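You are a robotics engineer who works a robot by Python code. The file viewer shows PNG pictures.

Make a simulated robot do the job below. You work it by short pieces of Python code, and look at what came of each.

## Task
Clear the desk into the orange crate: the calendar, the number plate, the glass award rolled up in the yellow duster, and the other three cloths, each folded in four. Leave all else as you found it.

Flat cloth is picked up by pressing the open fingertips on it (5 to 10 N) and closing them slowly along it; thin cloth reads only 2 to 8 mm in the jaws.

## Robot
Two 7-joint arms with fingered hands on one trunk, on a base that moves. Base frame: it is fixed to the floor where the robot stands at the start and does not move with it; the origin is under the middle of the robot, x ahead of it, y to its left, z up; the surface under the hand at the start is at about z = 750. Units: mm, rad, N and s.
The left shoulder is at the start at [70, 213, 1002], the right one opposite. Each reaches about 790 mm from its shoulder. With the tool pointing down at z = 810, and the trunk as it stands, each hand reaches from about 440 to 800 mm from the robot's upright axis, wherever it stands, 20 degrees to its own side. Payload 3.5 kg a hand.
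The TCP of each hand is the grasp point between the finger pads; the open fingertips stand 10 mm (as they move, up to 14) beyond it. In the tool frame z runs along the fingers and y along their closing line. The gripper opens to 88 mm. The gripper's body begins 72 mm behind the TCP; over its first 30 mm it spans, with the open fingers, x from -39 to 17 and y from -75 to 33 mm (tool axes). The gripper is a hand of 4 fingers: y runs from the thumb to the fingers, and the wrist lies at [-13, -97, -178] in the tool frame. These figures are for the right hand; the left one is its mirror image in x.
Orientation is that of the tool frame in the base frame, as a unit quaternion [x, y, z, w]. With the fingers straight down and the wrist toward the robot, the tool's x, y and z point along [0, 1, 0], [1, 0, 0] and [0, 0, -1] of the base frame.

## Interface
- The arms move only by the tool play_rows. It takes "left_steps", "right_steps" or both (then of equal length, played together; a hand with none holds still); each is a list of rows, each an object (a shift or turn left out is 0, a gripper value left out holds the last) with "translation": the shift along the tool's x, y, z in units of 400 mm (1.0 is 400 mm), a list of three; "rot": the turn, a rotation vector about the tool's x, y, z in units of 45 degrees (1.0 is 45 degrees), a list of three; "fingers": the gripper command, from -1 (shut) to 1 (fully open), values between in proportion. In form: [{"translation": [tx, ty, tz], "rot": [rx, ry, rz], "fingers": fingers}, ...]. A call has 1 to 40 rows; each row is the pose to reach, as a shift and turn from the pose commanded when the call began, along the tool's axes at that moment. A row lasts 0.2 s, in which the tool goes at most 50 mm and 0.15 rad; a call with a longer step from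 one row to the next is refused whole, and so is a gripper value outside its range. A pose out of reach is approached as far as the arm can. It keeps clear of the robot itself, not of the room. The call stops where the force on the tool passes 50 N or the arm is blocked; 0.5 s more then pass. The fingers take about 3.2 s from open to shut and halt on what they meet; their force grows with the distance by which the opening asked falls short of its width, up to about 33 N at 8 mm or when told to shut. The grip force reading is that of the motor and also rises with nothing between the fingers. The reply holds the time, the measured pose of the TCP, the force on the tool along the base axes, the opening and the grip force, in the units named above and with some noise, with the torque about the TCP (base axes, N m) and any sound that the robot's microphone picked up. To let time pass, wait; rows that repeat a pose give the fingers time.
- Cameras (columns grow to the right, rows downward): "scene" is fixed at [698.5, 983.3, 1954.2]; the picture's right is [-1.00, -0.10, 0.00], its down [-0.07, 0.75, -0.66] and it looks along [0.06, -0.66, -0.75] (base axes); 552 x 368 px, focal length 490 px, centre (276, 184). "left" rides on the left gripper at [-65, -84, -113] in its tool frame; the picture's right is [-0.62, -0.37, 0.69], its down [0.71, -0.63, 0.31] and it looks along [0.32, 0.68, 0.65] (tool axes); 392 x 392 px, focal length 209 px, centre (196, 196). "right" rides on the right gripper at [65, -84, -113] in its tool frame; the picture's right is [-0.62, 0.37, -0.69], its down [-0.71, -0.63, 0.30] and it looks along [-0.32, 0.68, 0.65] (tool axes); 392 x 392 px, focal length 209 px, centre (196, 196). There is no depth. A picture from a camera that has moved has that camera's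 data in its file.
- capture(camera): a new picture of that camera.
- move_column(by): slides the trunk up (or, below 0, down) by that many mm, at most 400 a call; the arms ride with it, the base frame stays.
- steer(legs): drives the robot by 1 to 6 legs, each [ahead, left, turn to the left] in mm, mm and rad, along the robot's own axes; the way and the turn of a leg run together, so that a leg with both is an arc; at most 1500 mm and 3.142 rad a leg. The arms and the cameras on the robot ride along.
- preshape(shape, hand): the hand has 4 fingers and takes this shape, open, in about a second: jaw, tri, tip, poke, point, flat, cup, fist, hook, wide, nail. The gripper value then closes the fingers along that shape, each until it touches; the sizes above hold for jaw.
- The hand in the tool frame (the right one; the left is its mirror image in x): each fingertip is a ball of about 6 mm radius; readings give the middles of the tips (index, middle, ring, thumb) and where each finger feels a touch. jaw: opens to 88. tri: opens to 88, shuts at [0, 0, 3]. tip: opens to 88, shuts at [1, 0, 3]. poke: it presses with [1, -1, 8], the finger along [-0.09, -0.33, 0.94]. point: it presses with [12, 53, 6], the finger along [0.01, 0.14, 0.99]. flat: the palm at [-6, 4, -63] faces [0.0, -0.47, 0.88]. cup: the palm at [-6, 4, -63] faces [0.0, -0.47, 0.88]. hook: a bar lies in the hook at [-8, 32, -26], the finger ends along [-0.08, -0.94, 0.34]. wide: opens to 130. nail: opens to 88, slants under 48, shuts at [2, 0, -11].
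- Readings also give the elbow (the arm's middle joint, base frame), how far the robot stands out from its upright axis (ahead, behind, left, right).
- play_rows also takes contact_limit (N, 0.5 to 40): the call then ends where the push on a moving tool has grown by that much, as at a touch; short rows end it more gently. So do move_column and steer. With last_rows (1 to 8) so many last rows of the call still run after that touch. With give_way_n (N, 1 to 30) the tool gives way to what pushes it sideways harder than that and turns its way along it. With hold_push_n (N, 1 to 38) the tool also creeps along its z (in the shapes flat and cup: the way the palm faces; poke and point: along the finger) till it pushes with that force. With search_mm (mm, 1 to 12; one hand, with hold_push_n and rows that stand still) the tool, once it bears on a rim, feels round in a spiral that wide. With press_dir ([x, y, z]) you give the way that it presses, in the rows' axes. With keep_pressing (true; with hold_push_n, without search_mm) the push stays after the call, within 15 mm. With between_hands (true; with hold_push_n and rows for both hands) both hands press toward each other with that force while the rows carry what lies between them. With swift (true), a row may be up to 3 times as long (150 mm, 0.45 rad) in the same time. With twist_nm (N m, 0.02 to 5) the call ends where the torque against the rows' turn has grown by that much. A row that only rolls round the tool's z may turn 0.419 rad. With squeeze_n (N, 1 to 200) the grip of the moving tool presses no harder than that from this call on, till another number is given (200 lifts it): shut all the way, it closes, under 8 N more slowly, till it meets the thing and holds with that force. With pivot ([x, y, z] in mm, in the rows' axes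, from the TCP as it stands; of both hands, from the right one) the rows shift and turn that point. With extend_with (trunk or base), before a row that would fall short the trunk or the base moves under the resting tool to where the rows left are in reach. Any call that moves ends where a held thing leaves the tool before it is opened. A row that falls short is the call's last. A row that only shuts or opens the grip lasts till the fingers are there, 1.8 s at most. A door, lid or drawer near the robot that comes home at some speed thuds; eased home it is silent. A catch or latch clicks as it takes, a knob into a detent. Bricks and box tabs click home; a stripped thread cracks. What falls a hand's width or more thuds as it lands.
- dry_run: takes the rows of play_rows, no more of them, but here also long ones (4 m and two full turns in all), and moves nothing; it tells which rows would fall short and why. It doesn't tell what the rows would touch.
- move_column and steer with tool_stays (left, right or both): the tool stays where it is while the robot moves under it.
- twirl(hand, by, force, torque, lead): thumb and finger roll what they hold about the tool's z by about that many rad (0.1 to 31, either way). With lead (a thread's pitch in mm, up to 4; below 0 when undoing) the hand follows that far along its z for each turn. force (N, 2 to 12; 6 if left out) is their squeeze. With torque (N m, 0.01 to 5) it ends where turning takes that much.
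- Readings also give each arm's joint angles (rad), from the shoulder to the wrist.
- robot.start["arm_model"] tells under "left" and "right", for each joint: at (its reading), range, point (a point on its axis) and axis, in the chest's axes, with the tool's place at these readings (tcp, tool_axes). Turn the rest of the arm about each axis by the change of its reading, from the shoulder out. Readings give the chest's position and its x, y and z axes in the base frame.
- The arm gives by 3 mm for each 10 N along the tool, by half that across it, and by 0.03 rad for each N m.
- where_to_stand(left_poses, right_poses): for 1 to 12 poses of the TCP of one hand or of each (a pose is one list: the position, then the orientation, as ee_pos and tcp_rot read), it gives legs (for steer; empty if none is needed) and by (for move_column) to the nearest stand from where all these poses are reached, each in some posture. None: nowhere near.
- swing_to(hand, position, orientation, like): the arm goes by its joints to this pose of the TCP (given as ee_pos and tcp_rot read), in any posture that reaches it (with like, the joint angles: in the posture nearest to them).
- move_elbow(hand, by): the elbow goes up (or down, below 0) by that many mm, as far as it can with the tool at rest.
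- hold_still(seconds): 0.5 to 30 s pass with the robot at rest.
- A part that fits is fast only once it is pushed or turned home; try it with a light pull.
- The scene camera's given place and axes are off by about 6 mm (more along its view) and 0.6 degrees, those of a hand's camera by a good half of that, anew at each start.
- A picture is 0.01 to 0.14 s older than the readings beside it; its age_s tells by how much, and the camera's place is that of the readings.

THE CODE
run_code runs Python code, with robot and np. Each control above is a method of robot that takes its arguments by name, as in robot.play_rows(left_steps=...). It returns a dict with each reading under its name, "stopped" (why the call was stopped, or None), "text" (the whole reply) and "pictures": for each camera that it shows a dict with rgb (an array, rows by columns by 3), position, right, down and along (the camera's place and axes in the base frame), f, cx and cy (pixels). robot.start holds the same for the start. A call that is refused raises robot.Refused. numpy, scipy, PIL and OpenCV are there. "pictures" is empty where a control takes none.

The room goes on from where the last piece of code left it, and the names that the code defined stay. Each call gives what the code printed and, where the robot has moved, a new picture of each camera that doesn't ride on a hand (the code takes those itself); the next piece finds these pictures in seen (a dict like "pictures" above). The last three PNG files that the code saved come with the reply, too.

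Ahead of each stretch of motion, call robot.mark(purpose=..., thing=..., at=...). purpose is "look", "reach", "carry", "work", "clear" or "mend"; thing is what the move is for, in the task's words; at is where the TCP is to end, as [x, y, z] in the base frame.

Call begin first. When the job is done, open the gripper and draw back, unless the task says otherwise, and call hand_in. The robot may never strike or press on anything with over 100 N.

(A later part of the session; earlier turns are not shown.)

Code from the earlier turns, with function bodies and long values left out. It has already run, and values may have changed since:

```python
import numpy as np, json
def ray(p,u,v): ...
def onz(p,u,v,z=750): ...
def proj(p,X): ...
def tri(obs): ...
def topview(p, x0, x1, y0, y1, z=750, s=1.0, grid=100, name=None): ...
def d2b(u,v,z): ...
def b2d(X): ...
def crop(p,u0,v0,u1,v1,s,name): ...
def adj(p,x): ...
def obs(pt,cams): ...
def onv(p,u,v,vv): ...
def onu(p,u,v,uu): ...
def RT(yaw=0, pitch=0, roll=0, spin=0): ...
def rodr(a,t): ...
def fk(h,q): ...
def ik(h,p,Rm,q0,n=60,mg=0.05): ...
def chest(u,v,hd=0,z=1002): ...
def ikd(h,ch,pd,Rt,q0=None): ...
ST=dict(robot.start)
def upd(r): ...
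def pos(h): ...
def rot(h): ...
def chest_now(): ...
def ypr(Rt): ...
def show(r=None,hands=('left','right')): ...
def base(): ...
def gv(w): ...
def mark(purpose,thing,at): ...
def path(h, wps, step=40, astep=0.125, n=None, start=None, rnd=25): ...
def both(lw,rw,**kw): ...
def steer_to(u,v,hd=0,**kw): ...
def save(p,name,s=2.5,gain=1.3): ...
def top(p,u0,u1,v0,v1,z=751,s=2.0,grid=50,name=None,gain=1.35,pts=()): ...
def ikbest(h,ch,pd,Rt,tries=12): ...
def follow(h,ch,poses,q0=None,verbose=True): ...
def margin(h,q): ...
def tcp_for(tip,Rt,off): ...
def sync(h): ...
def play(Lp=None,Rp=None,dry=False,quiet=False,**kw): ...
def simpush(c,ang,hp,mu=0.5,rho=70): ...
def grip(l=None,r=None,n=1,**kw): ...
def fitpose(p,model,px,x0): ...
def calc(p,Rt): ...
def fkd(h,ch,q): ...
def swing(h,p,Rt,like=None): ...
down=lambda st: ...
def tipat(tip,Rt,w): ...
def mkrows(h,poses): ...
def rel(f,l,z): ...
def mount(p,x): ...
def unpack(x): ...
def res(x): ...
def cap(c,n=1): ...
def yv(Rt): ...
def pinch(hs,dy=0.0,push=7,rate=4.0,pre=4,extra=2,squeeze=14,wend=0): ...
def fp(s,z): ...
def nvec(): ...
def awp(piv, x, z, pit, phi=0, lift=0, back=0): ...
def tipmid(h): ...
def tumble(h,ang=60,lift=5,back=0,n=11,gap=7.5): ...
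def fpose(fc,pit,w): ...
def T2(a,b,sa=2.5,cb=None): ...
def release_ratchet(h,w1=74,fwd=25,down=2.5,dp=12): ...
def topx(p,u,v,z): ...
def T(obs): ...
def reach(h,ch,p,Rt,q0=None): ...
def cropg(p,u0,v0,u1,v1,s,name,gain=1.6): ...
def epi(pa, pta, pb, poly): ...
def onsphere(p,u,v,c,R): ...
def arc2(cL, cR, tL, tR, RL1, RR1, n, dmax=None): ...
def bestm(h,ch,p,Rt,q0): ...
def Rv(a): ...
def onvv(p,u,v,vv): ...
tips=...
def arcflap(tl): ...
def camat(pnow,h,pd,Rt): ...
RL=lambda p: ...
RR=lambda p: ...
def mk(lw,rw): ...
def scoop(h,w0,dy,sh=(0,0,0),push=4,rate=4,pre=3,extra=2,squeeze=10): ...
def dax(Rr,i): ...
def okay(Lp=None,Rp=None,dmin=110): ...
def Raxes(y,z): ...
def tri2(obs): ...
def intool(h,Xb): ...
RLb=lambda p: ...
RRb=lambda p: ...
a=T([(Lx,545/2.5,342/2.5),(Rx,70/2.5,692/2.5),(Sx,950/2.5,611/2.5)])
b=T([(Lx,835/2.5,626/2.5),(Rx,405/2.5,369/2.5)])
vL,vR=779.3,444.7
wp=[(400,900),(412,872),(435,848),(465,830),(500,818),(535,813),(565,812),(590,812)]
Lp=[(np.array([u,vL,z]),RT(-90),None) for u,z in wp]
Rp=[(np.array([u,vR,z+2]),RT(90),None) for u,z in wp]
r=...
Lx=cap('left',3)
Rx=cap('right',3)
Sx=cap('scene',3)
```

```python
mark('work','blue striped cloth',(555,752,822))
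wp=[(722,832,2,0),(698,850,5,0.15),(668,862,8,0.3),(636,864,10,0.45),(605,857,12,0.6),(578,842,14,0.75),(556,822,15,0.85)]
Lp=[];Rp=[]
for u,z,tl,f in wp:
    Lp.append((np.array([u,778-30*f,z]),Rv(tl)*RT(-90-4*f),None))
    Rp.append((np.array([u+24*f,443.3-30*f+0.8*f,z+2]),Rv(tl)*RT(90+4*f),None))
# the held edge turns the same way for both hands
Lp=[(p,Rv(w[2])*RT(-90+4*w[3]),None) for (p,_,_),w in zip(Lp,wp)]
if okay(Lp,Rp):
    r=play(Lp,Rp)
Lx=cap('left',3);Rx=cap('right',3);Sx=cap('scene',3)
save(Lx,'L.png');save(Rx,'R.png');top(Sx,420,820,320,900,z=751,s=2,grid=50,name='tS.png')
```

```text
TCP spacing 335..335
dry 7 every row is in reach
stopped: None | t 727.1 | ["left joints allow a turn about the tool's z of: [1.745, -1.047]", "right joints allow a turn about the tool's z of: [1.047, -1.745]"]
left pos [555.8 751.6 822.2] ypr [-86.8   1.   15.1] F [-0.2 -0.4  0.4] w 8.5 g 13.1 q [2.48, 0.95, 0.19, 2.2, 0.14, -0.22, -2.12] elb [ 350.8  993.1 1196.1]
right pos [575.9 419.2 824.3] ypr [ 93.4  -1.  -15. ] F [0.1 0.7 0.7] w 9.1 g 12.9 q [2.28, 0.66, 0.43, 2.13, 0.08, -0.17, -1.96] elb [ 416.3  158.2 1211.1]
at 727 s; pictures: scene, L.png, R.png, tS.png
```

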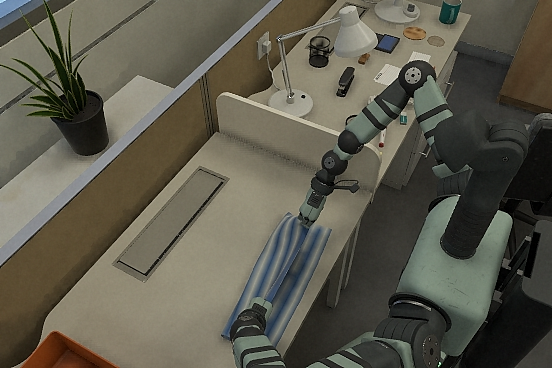

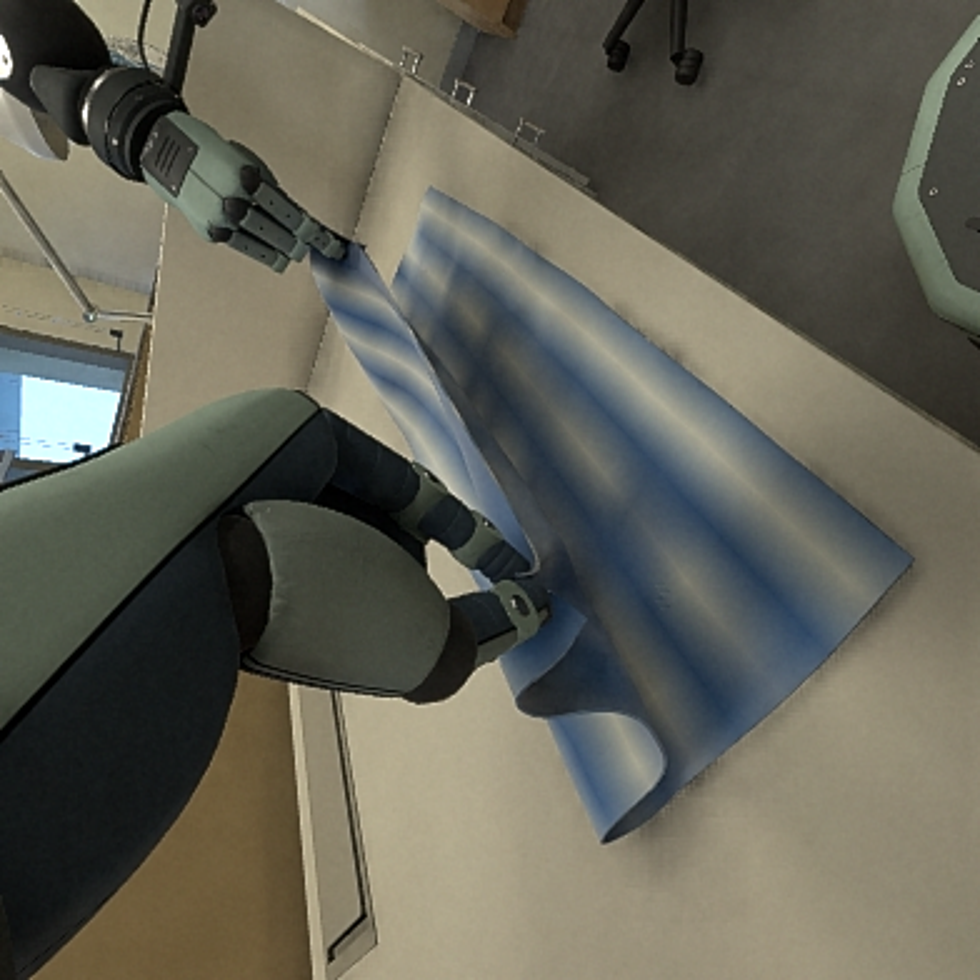

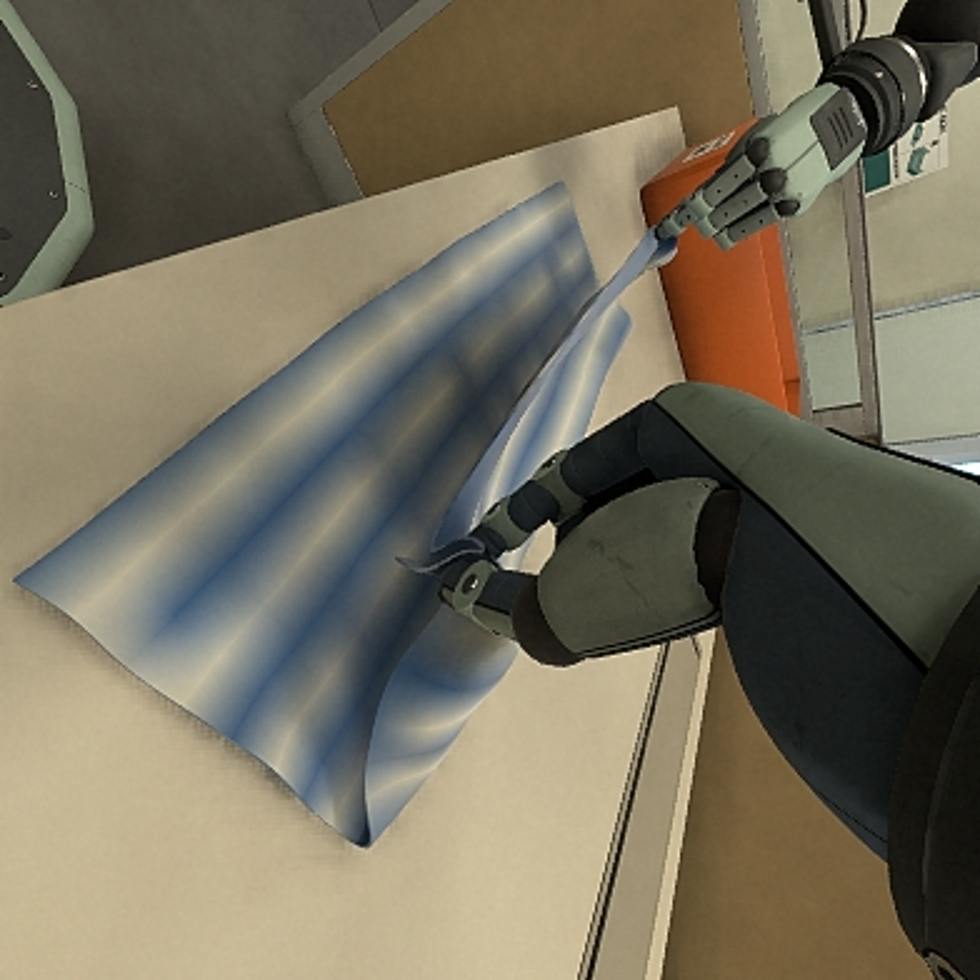

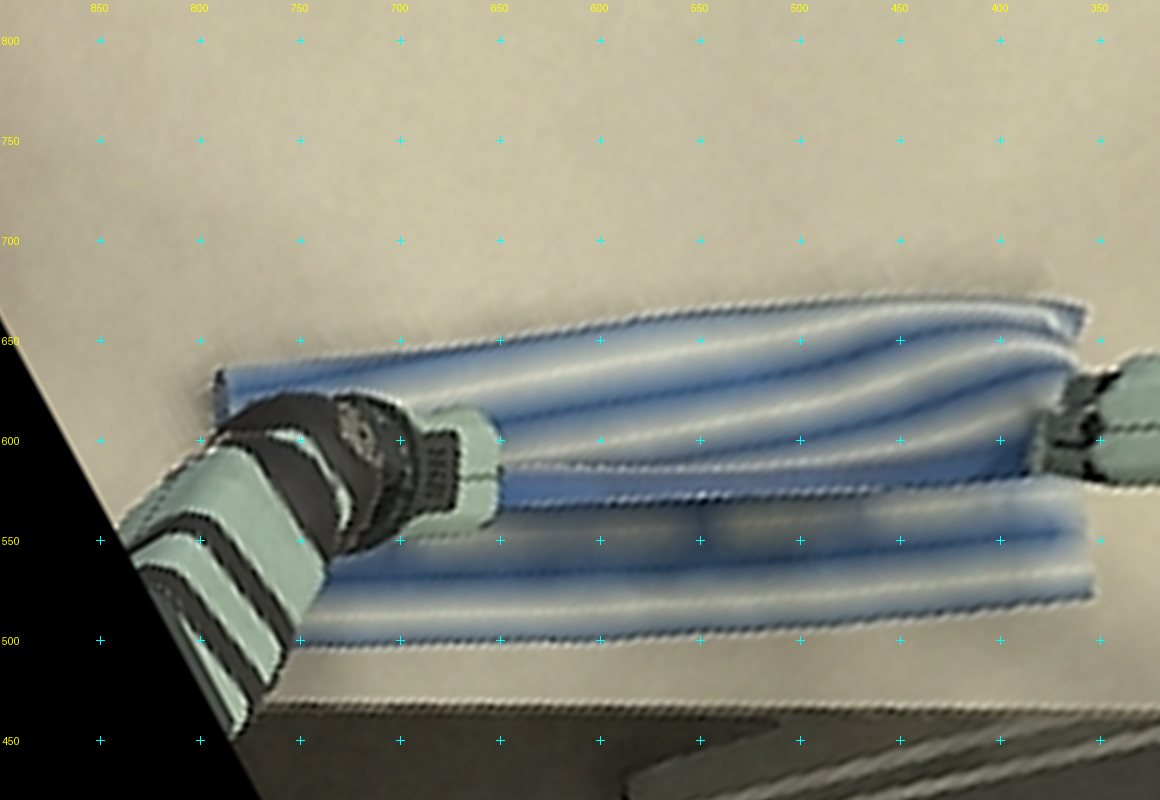

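```python
for z in (749,752):
    print(z,'L own',b2d(onz(Lx,914/2.5,560/2.5,z)).round(1),'R own',b2d(onz(Rx,13/2.5,580/2.5,z)).round(1))
T([(Lx,914/2.5,560/2.5),(Rx,563/2.5,182/2.5)]);T([(Rx,13/2.5,580/2.5),(Lx,430/2.5,186/2.5)])
print('fold L',b2d(onz(Lx,604/2.5,843/2.5,753)).round(1),'fold R',b2d(onz(Rx,366/2.5,848/2.5,753)).round(1))
for h,p,px in (('left',Lx,(586,620)),('right',Rx,(397,558))):
    for dz in (0,-6,-12):
        X=b2d(onz(p,px[0]/2.5,px[1]/2.5,pos(h)[2]+dz));print(h,dz,(X-pos(h)).round(1))
top(Lx,460,700,600,840,z=751,s=4,grid=20,name='tL.png');top(Rx,480,720,320,560,z=751,s=4,grid=20,name='tR.png')
```

```text
749 L own [492.9 788.8 749. ] R own [518. 358. 749.]
752 L own [492.3 789.5 752. ] R own [517.5 357.4 752. ]
[495.  790.  754.1] [[-4.3, 3.4], [-0.8, -1.4]]
[518.2 358.1 748.4] [[0.2, 0.1], [0.0, -0.1]]
fold L [638.9 800.6 753. ] fold R [670.2 370.5 753. ]
left 0 [-21.2  23.4   0. ]
left -6 [-16.1  19.8  -6. ]
left -12 [-11.   16.2 -12. ]
right 0 [-24.9 -18.9   0. ]
right -6 [-20.9 -14.3  -6. ]
right -12 [-16.9  -9.6 -12. ]
at 727 s; pictures: tL.png, tR.png
```

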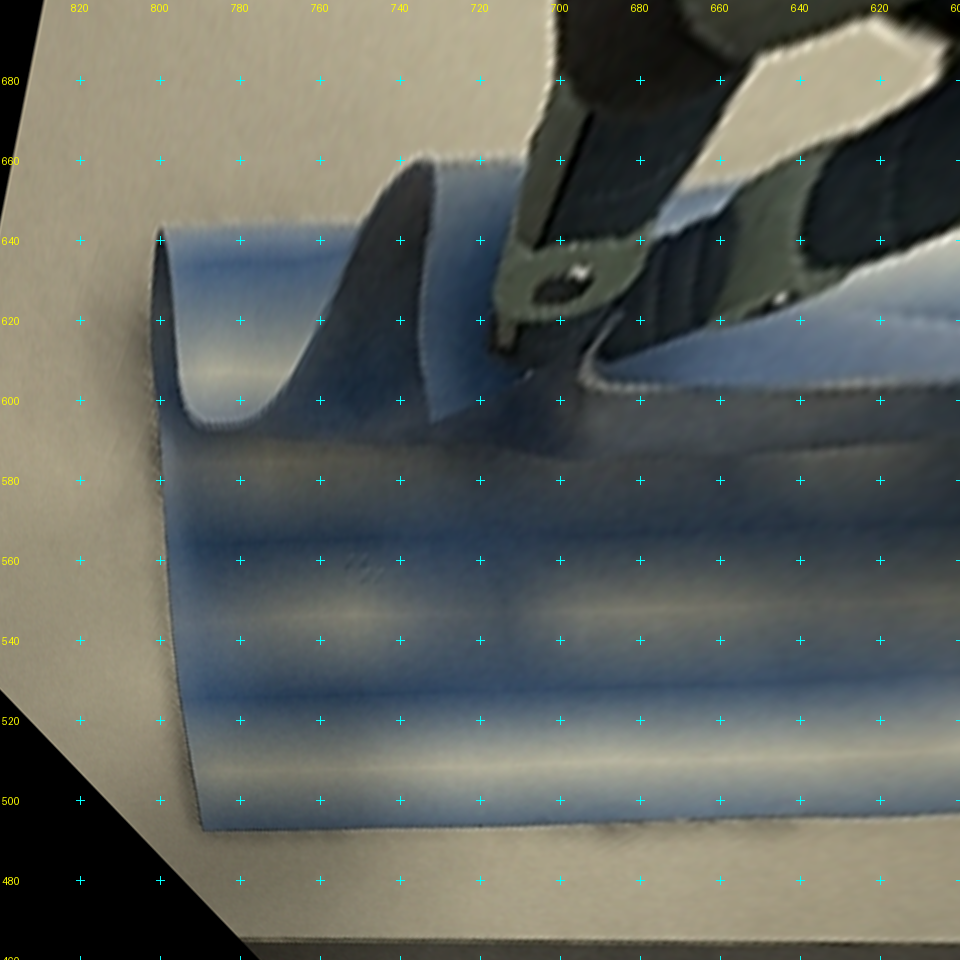

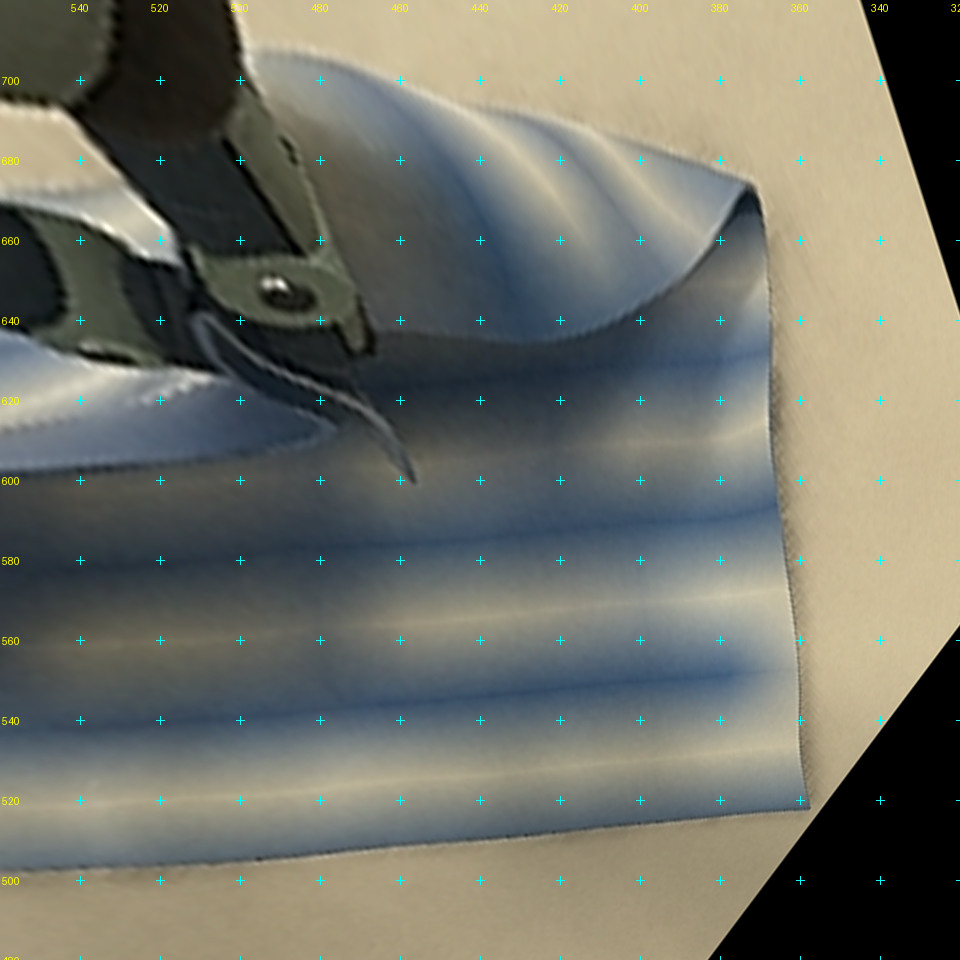

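```python
mark('work','blue striped cloth',(503,743,768))
Lw=[(540,749,808),(525,746.5,793),(512,744.5,780),(504,743.3,770)]
Rw=[(560,416.8,811),(544,414.3,796),(530,412.3,783),(522,411,773)]
tl=[14,13,11,10]
Lp=[(np.array(p,float),Rv(t)*RT(-86.7),None) for p,t in zip(Lw,tl)]
Rp=[(np.array(p,float),Rv(t)*RT(93.3),None) for p,t in zip(Rw,tl)]
if okay(Lp,Rp):
    r=play(Lp,Rp)
Lx=cap('left',3);Rx=cap('right',3);Sx=cap('scene',3)
save(Lx,'L.png');save(Rx,'R.png');top(Sx,420,820,320,900,z=751,s=2,grid=50,name='tS.png')
```

```text
TCP spacing 333..333
dry 4 every row is in reach
stopped: None | t 728.4 | ["left joints allow a turn about the tool's z of: [1.745, -0.873]", "right joints allow a turn about the tool's z of: [1.222, -1.745]"]
left pos [503.6 743.7 769.6] ypr [-86.8   0.5  10.1] F [-0.2 -0.4  0.3] w 8.5 g 12.8 q [2.33, 0.96, 0.15, 2.28, 0.09, -0.1, -2.18] elb [ 365.8  995.9 1172.1]
right pos [522.5 410.8 773. ] ypr [ 93.3  -0.4 -10.2] F [0.4 0.7 0.8] w 9.1 g 12.9 q [2.17, 0.7, 0.36, 2.22, 0.04, -0.07, -2.04] elb [ 424.5  148.9 1182.9]
at 728 s; pictures: scene, L.png, R.png, tS.png
```

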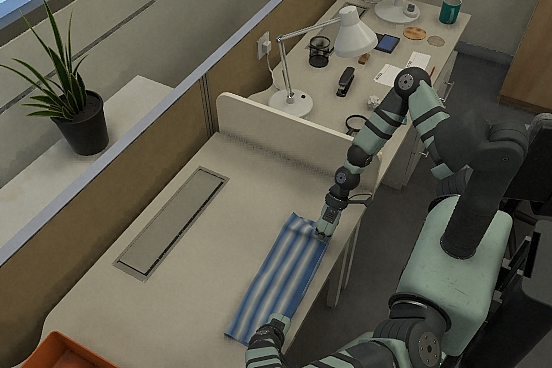

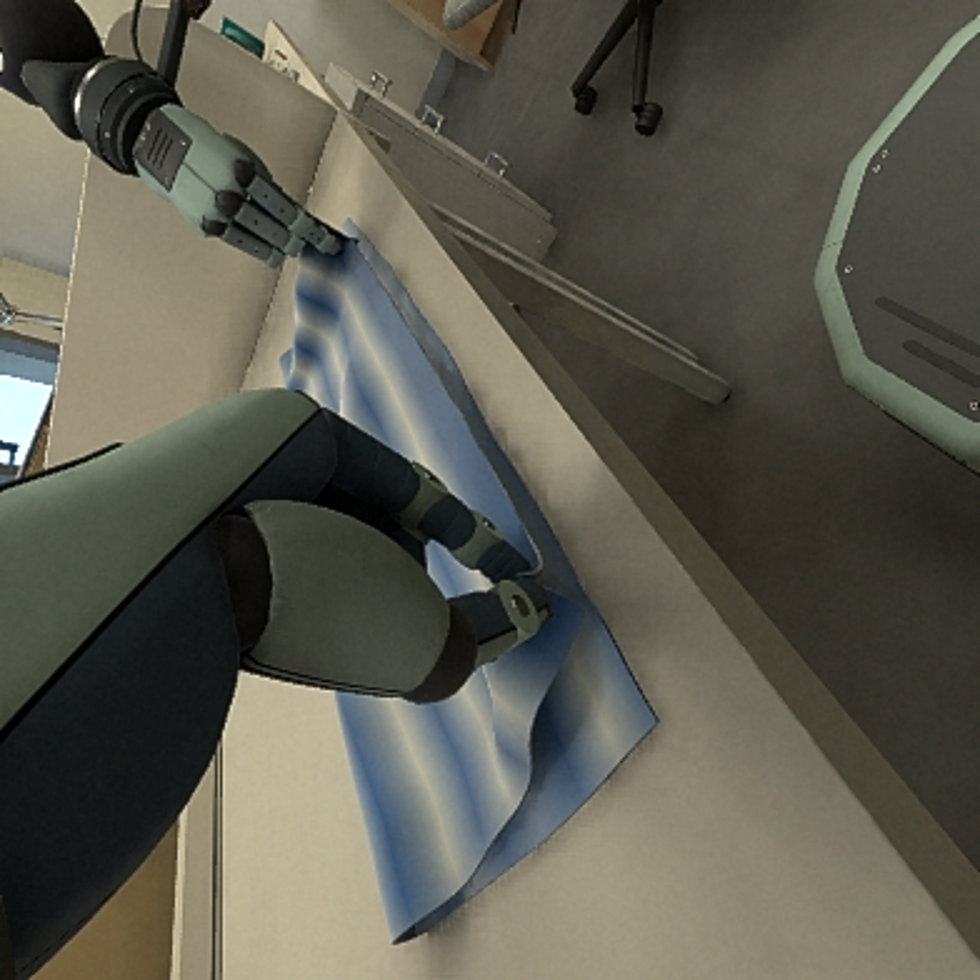

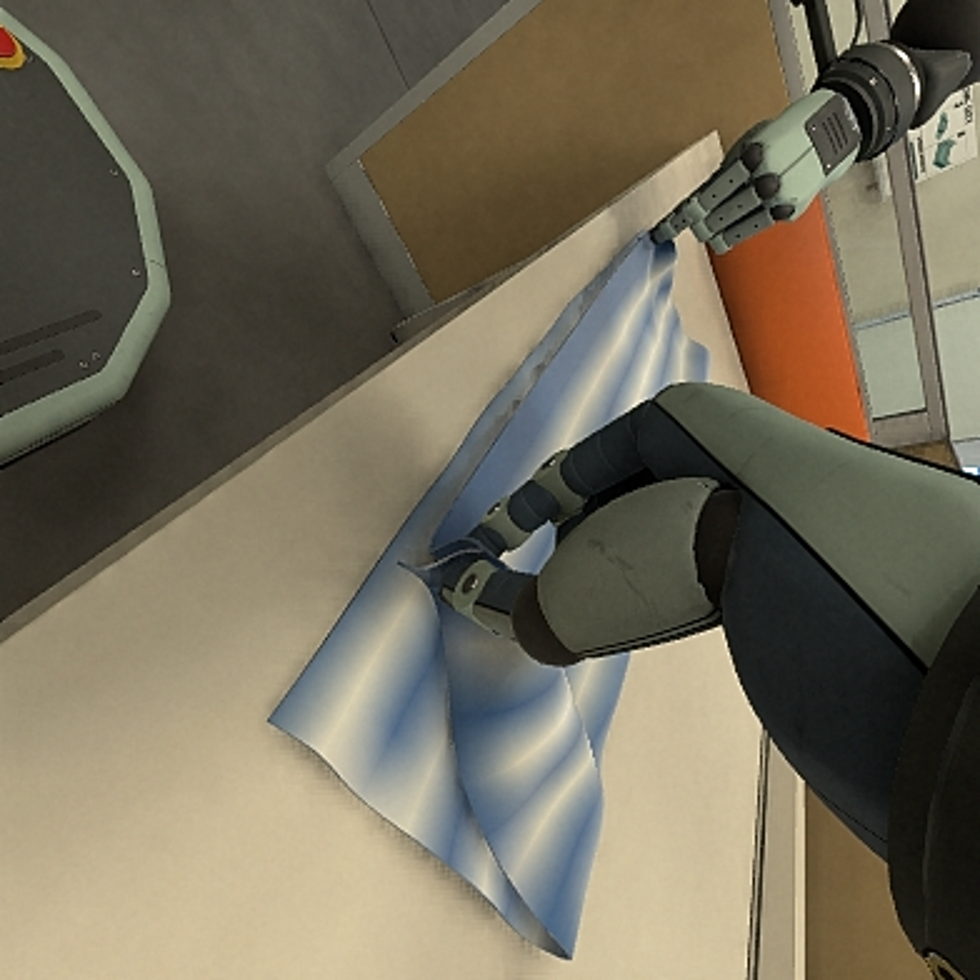

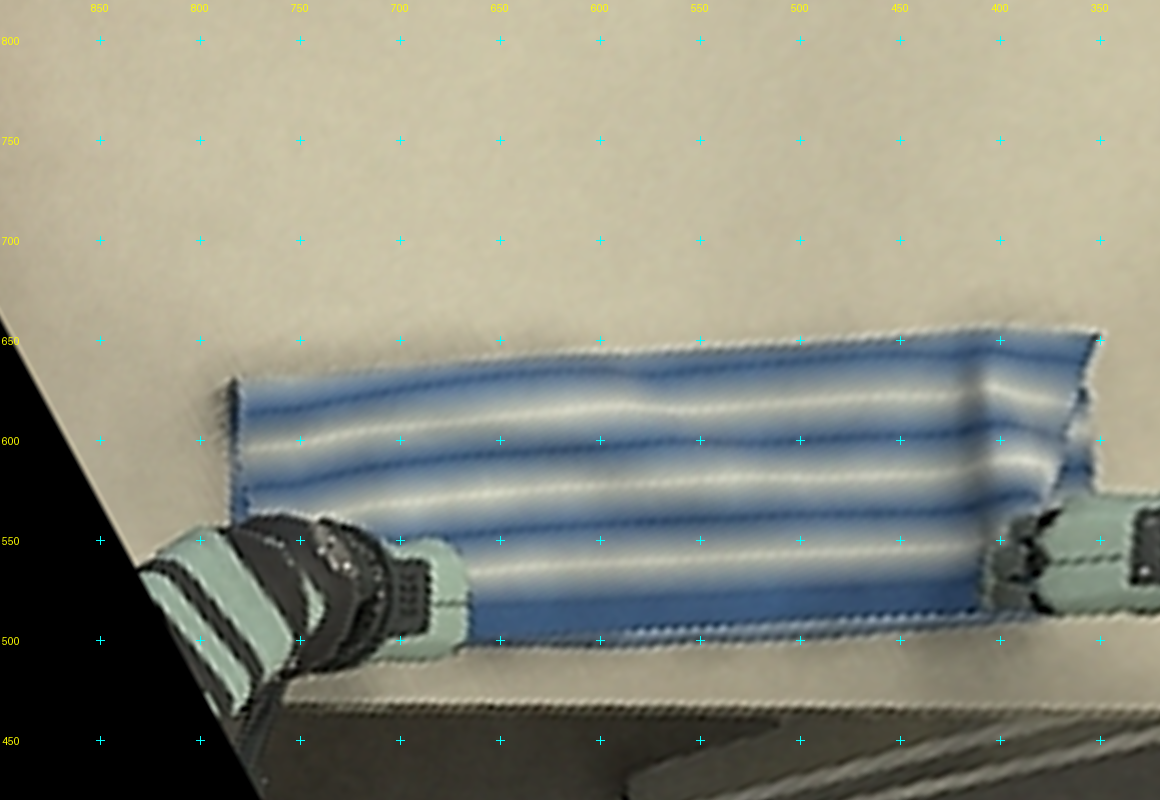

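```python
print('L own',b2d(onz(Lx,658/2.5,719/2.5,750)).round(1),'R own',b2d(onz(Rx,268/2.5,720/2.5,750)).round(1))
print('fold L',b2d(onz(Lx,394/2.5,943/2.5,753)).round(1),'fold R',b2d(onz(Rx,571/2.5,960/2.5,753)).round(1))
top(Lx,460,660,620,820,z=754,s=5,grid=20,name='tL.png');top(Rx,480,680,330,530,z=754,s=5,grid=20,name='tR.png')
```

```text
L own [493.7 786.7 750. ] R own [511.3 353.8 750. ]
fold L [640.3 791.7 753. ] fold R [673.1 367.1 753. ]
at 728 s; pictures: tL.png, tR.png
```

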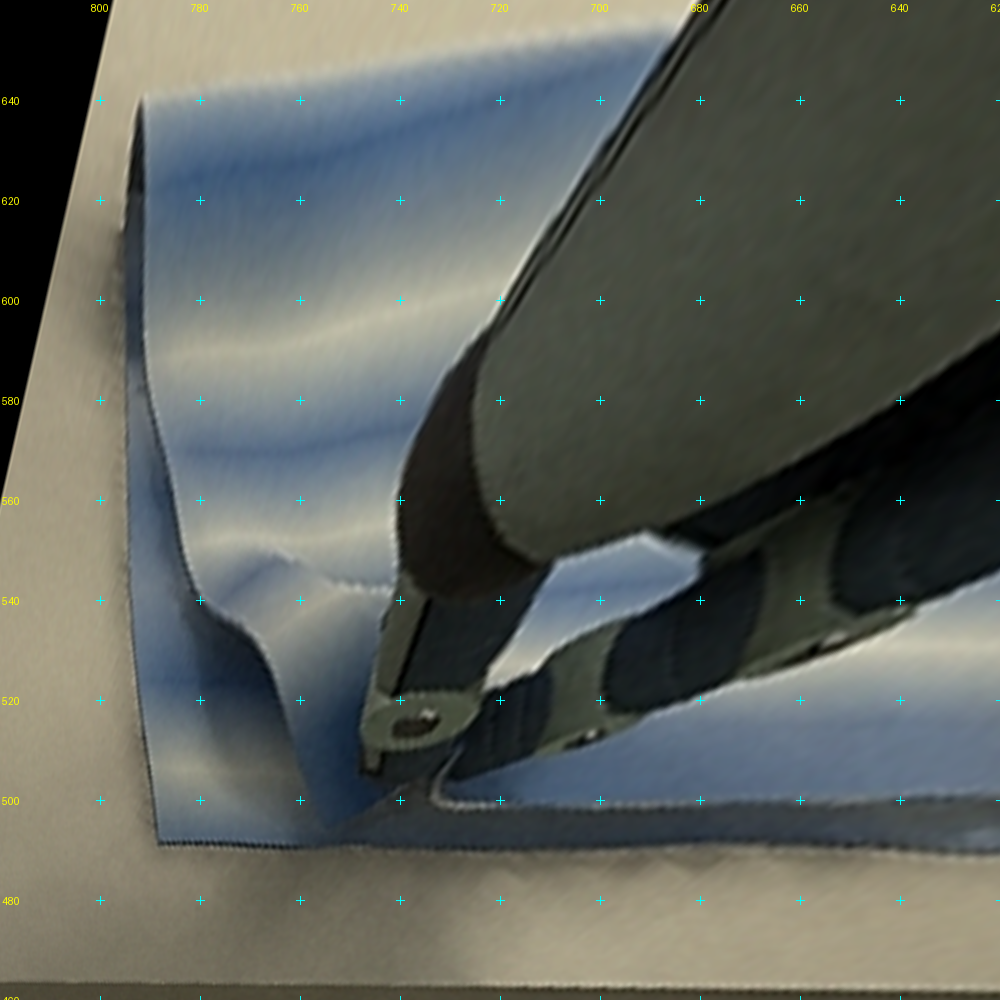

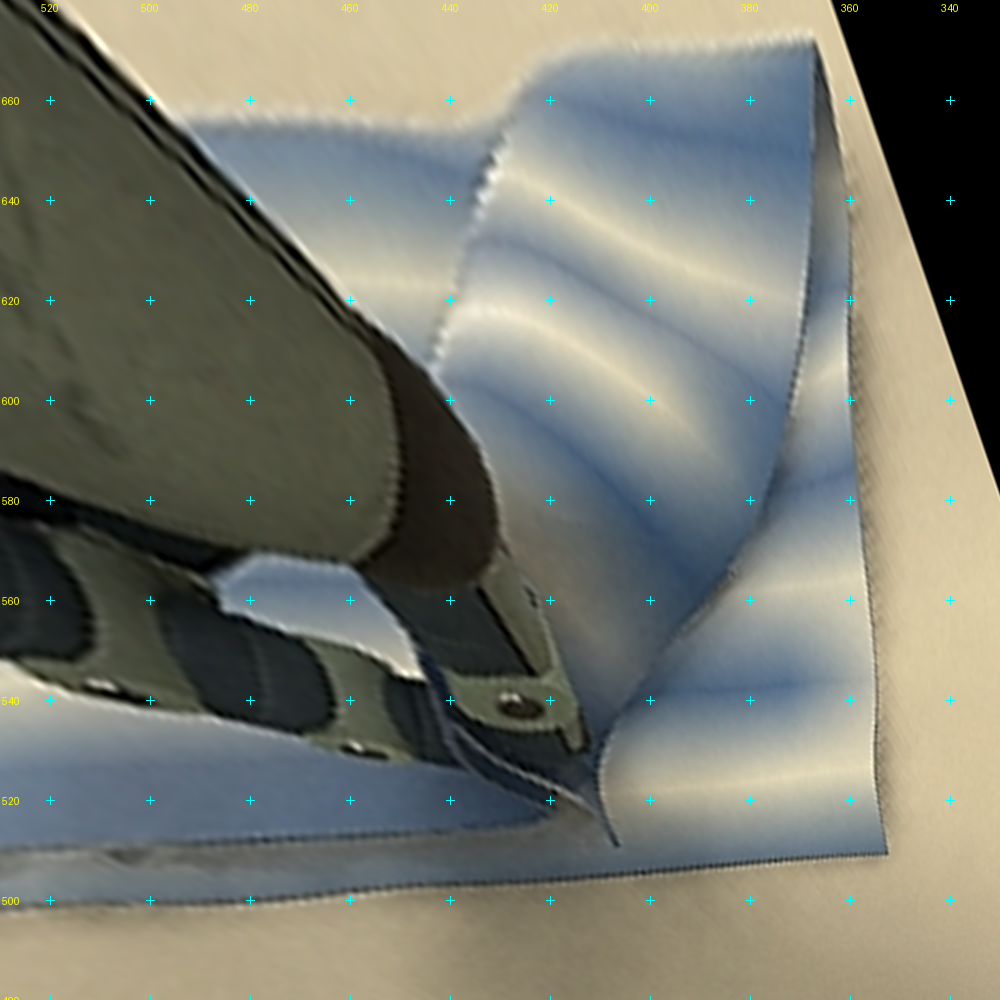

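```python
RLq=Rv(8)*RT(-87.5);RRq=Rv(8)*RT(93)
Lp=[(np.array([501.5,742.3,765.]),Rv(9)*RT(-87),None),(np.array([501,741.5,761.]),RLq,None)]
Rp=[(np.array([519,409.3,768.5]),Rv(9)*RT(93.2),None),(np.array([517.5,408.3,764.5]),RRq,None)]
r=play(Lp,Rp)
mark('clear','blue striped cloth',(501,760,762))
a={}
for h,wend in (('left',42),('right',54)):
    w0=ST[h+'_gripper_width'];n=10
    rows=[{'translation':[0,0,0]}]*2
    for i in range(1,n+1):
        w=w0+(wend-w0)*i/n
        rows.append({'translation':[0,-(wend/2-1)*i/n/400,0],'fingers':gv(w)})
    a[h+'_steps']=rows
r=upd(robot.play_rows(**a,hold_push_n=2.5));show(r)
Lx=cap('left',3);Rx=cap('right',3)
save(Lx,'L.png');save(Rx,'R.png')
```

```text
stopped: None | t 729.3 | ["left joints allow a turn about the tool's z of: [1.745, -0.873]", "right joints allow a turn about the tool's z of: [1.222, -1.745]"]
left pos [501.1 741.3 761.4] ypr [-87.4   0.4   7.9] F [-0.4  0.   0.2] w 8.5 g 13.0 q [2.27, 0.93, 0.18, 2.25, 0.09, -0.13, -2.16] elb [ 375.8  990.7 1168.9]
right pos [517.5 408.1 764.5] ypr [93.  -0.3 -8. ] F [0.4 0.8 1.2] w 9.0 g 13.1 q [2.14, 0.7, 0.35, 2.2, 0.03, -0.1, -2.03] elb [ 427.8  148.8 1177.8]
stopped: None | t 732.2 | ["left joints allow a turn about the tool's z of: [1.571, -1.047]", "right joints allow a turn about the tool's z of: [1.222, -1.571]"]
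left pos [501.  761.6 756.3] ypr [-87.4   0.6   7.9] F [-0.2  0.3  1.7] w 44.4 g 0.0 q [2.3, 0.97, 0.12, 2.22, 0.09, -0.18, -2.22] elb [ 364.7  998.8 1166. ]
right pos [518.2 381.7 764.9] ypr [93.  -0.3 -8. ] F [0.2 0.4 0.8] w 53.2 g 0.0 q [2.19, 0.76, 0.29, 2.19, 0.04, -0.16, -2.1] elb [ 412.5  133.7 1179. ]
at 732 s; pictures: scene, L.png, R.png
```

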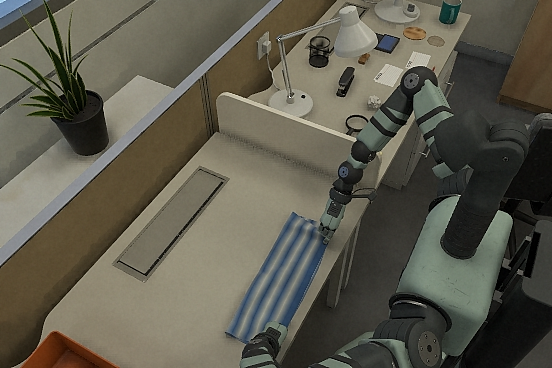

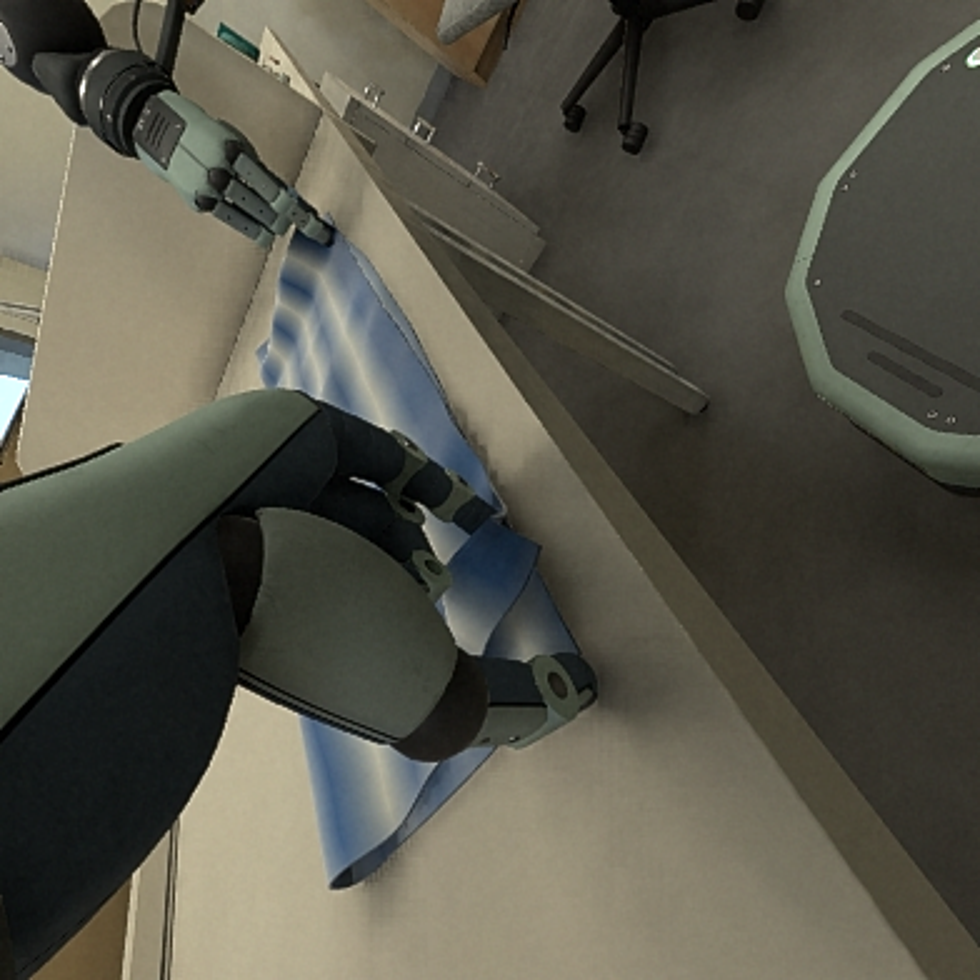

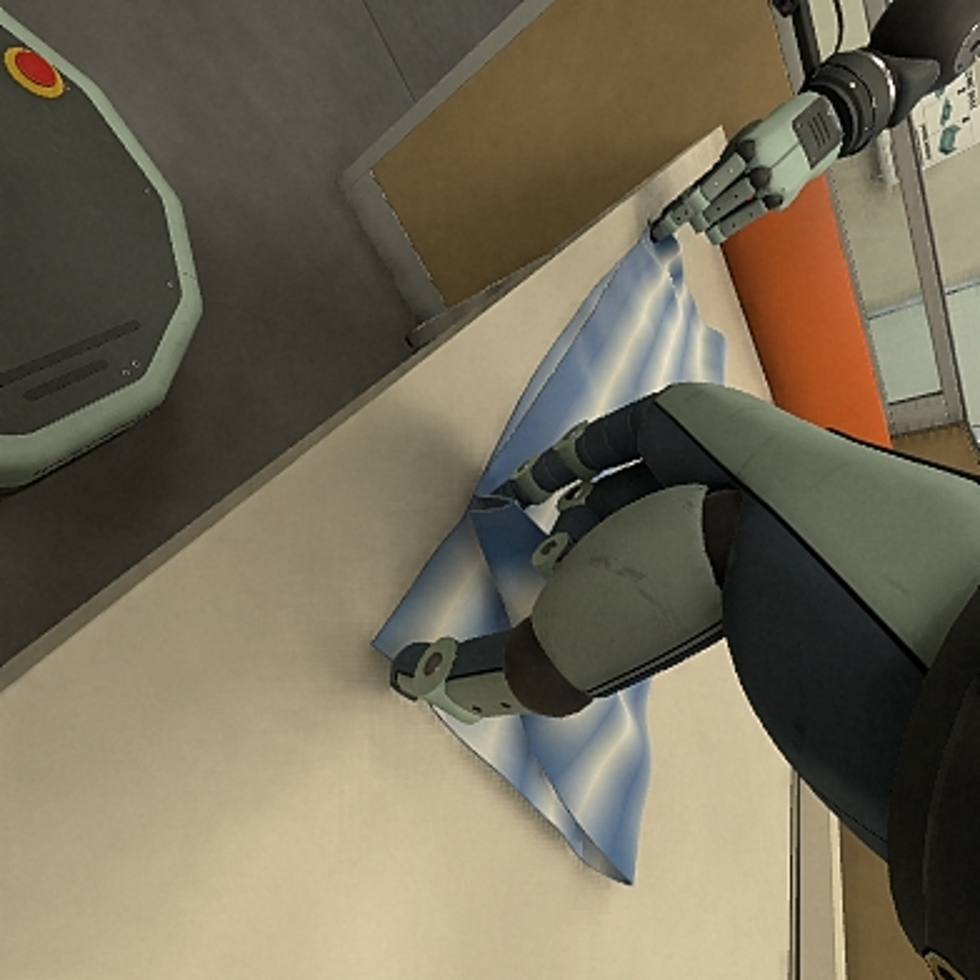

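```python
cropg(Lx,160,180,250,290,9,'cL.png');cropg(Rx,140,175,240,290,9,'cR.png')
for h in ('left','right'): print(np.round(tips(h)[[0,3]],1))
```

```text
[[502.7 731.5 753.8]
 [499.1 789.7 753.8]]
[[517.6 415.1 761.2]
 [521.4 349.9 764.2]]
at 732 s; pictures: cL.png, cR.png
```

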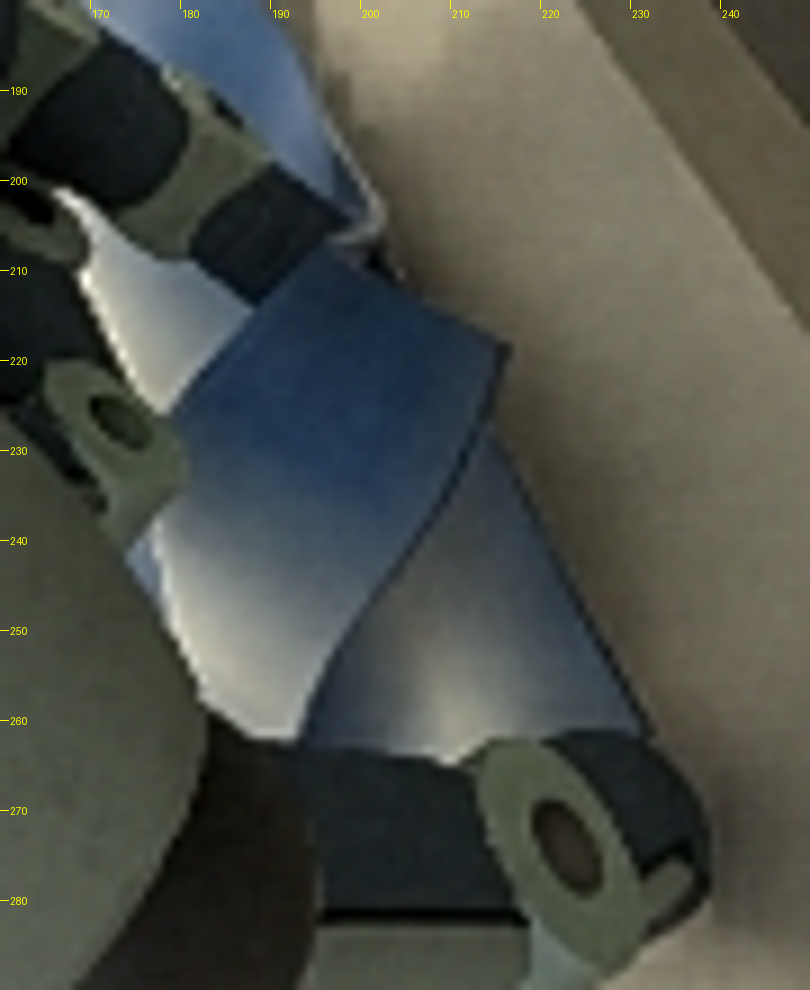

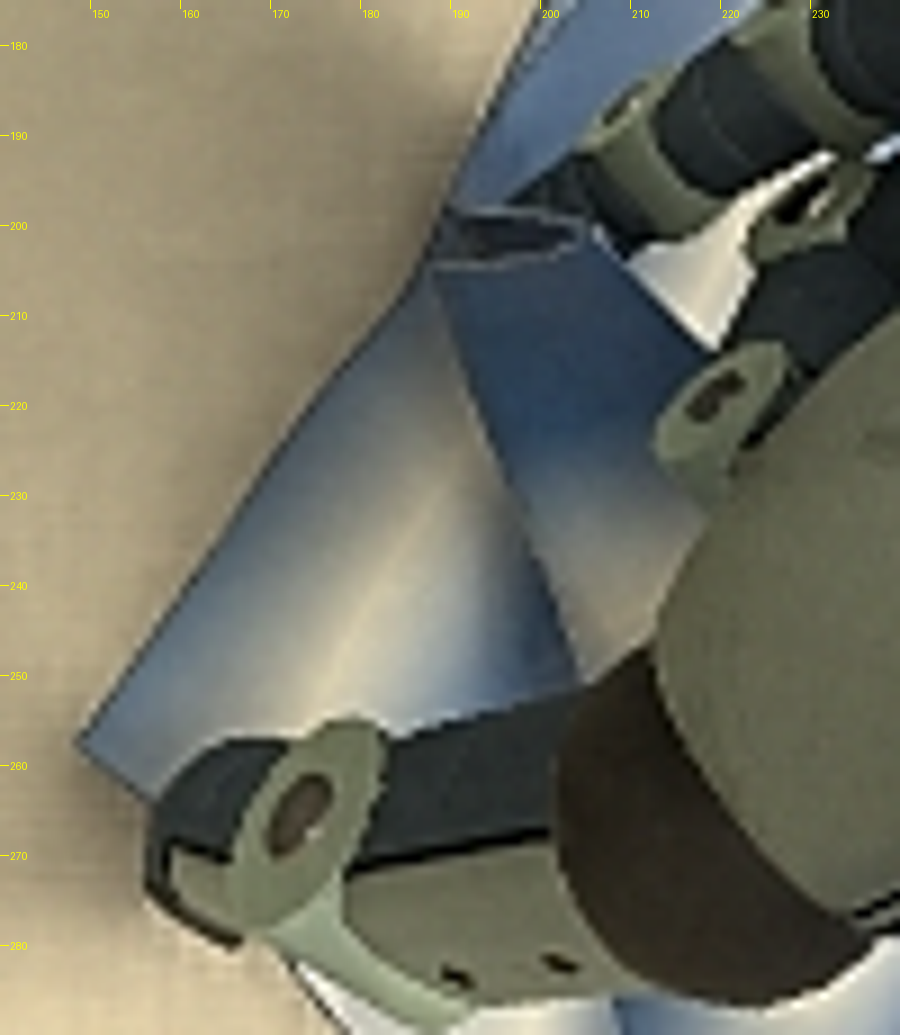

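```python
mark('clear','blue striped cloth',(499,760,800))
pl=pos('left');pr=pos('right')
Lp=[(pl+np.array(d),RLq,None) for d in ((0,-1,5),(-1,-2,14),(-2,-2,27),(-2,-2,40))]
Rp=[(pr+np.array(d),RRq,None) for d in ((0,1,5),(-1,2,14),(-2,2,27),(-2,2,38))]
r=play(Lp,Rp)
Lx=cap('left',3);Rx=cap('right',3);Sx=cap('scene',3)
save(Lx,'L.png');save(Rx,'R.png');top(Sx,420,820,320,900,z=751,s=2,grid=50,name='tS.png')
```

```text
stopped: None | t 733.5 | ["left joints allow a turn about the tool's z of: [1.571, -0.698]", "right joints allow a turn about the tool's z of: [0.873, -1.571]"]
left pos [498.6 759.2 795. ] ypr [-87.7   0.2   7.6] F [-0.1  0.2  0.2] w 43.3 g 0.1 q [2.5, 0.97, 0.07, 2.28, 0.16, -0.24, -2.14] elb [ 344.2  998.8 1192. ]
right pos [516.4 383.9 802.6] ypr [93.1 -0.3 -8. ] F [0.2 0.4 0.6] w 54.5 g 0.1 q [2.34, 0.77, 0.27, 2.25, 0.09, -0.21, -2.03] elb [ 393.1  131.1 1205.1]
at 734 s; pictures: scene, L.png, R.png, tS.png
```

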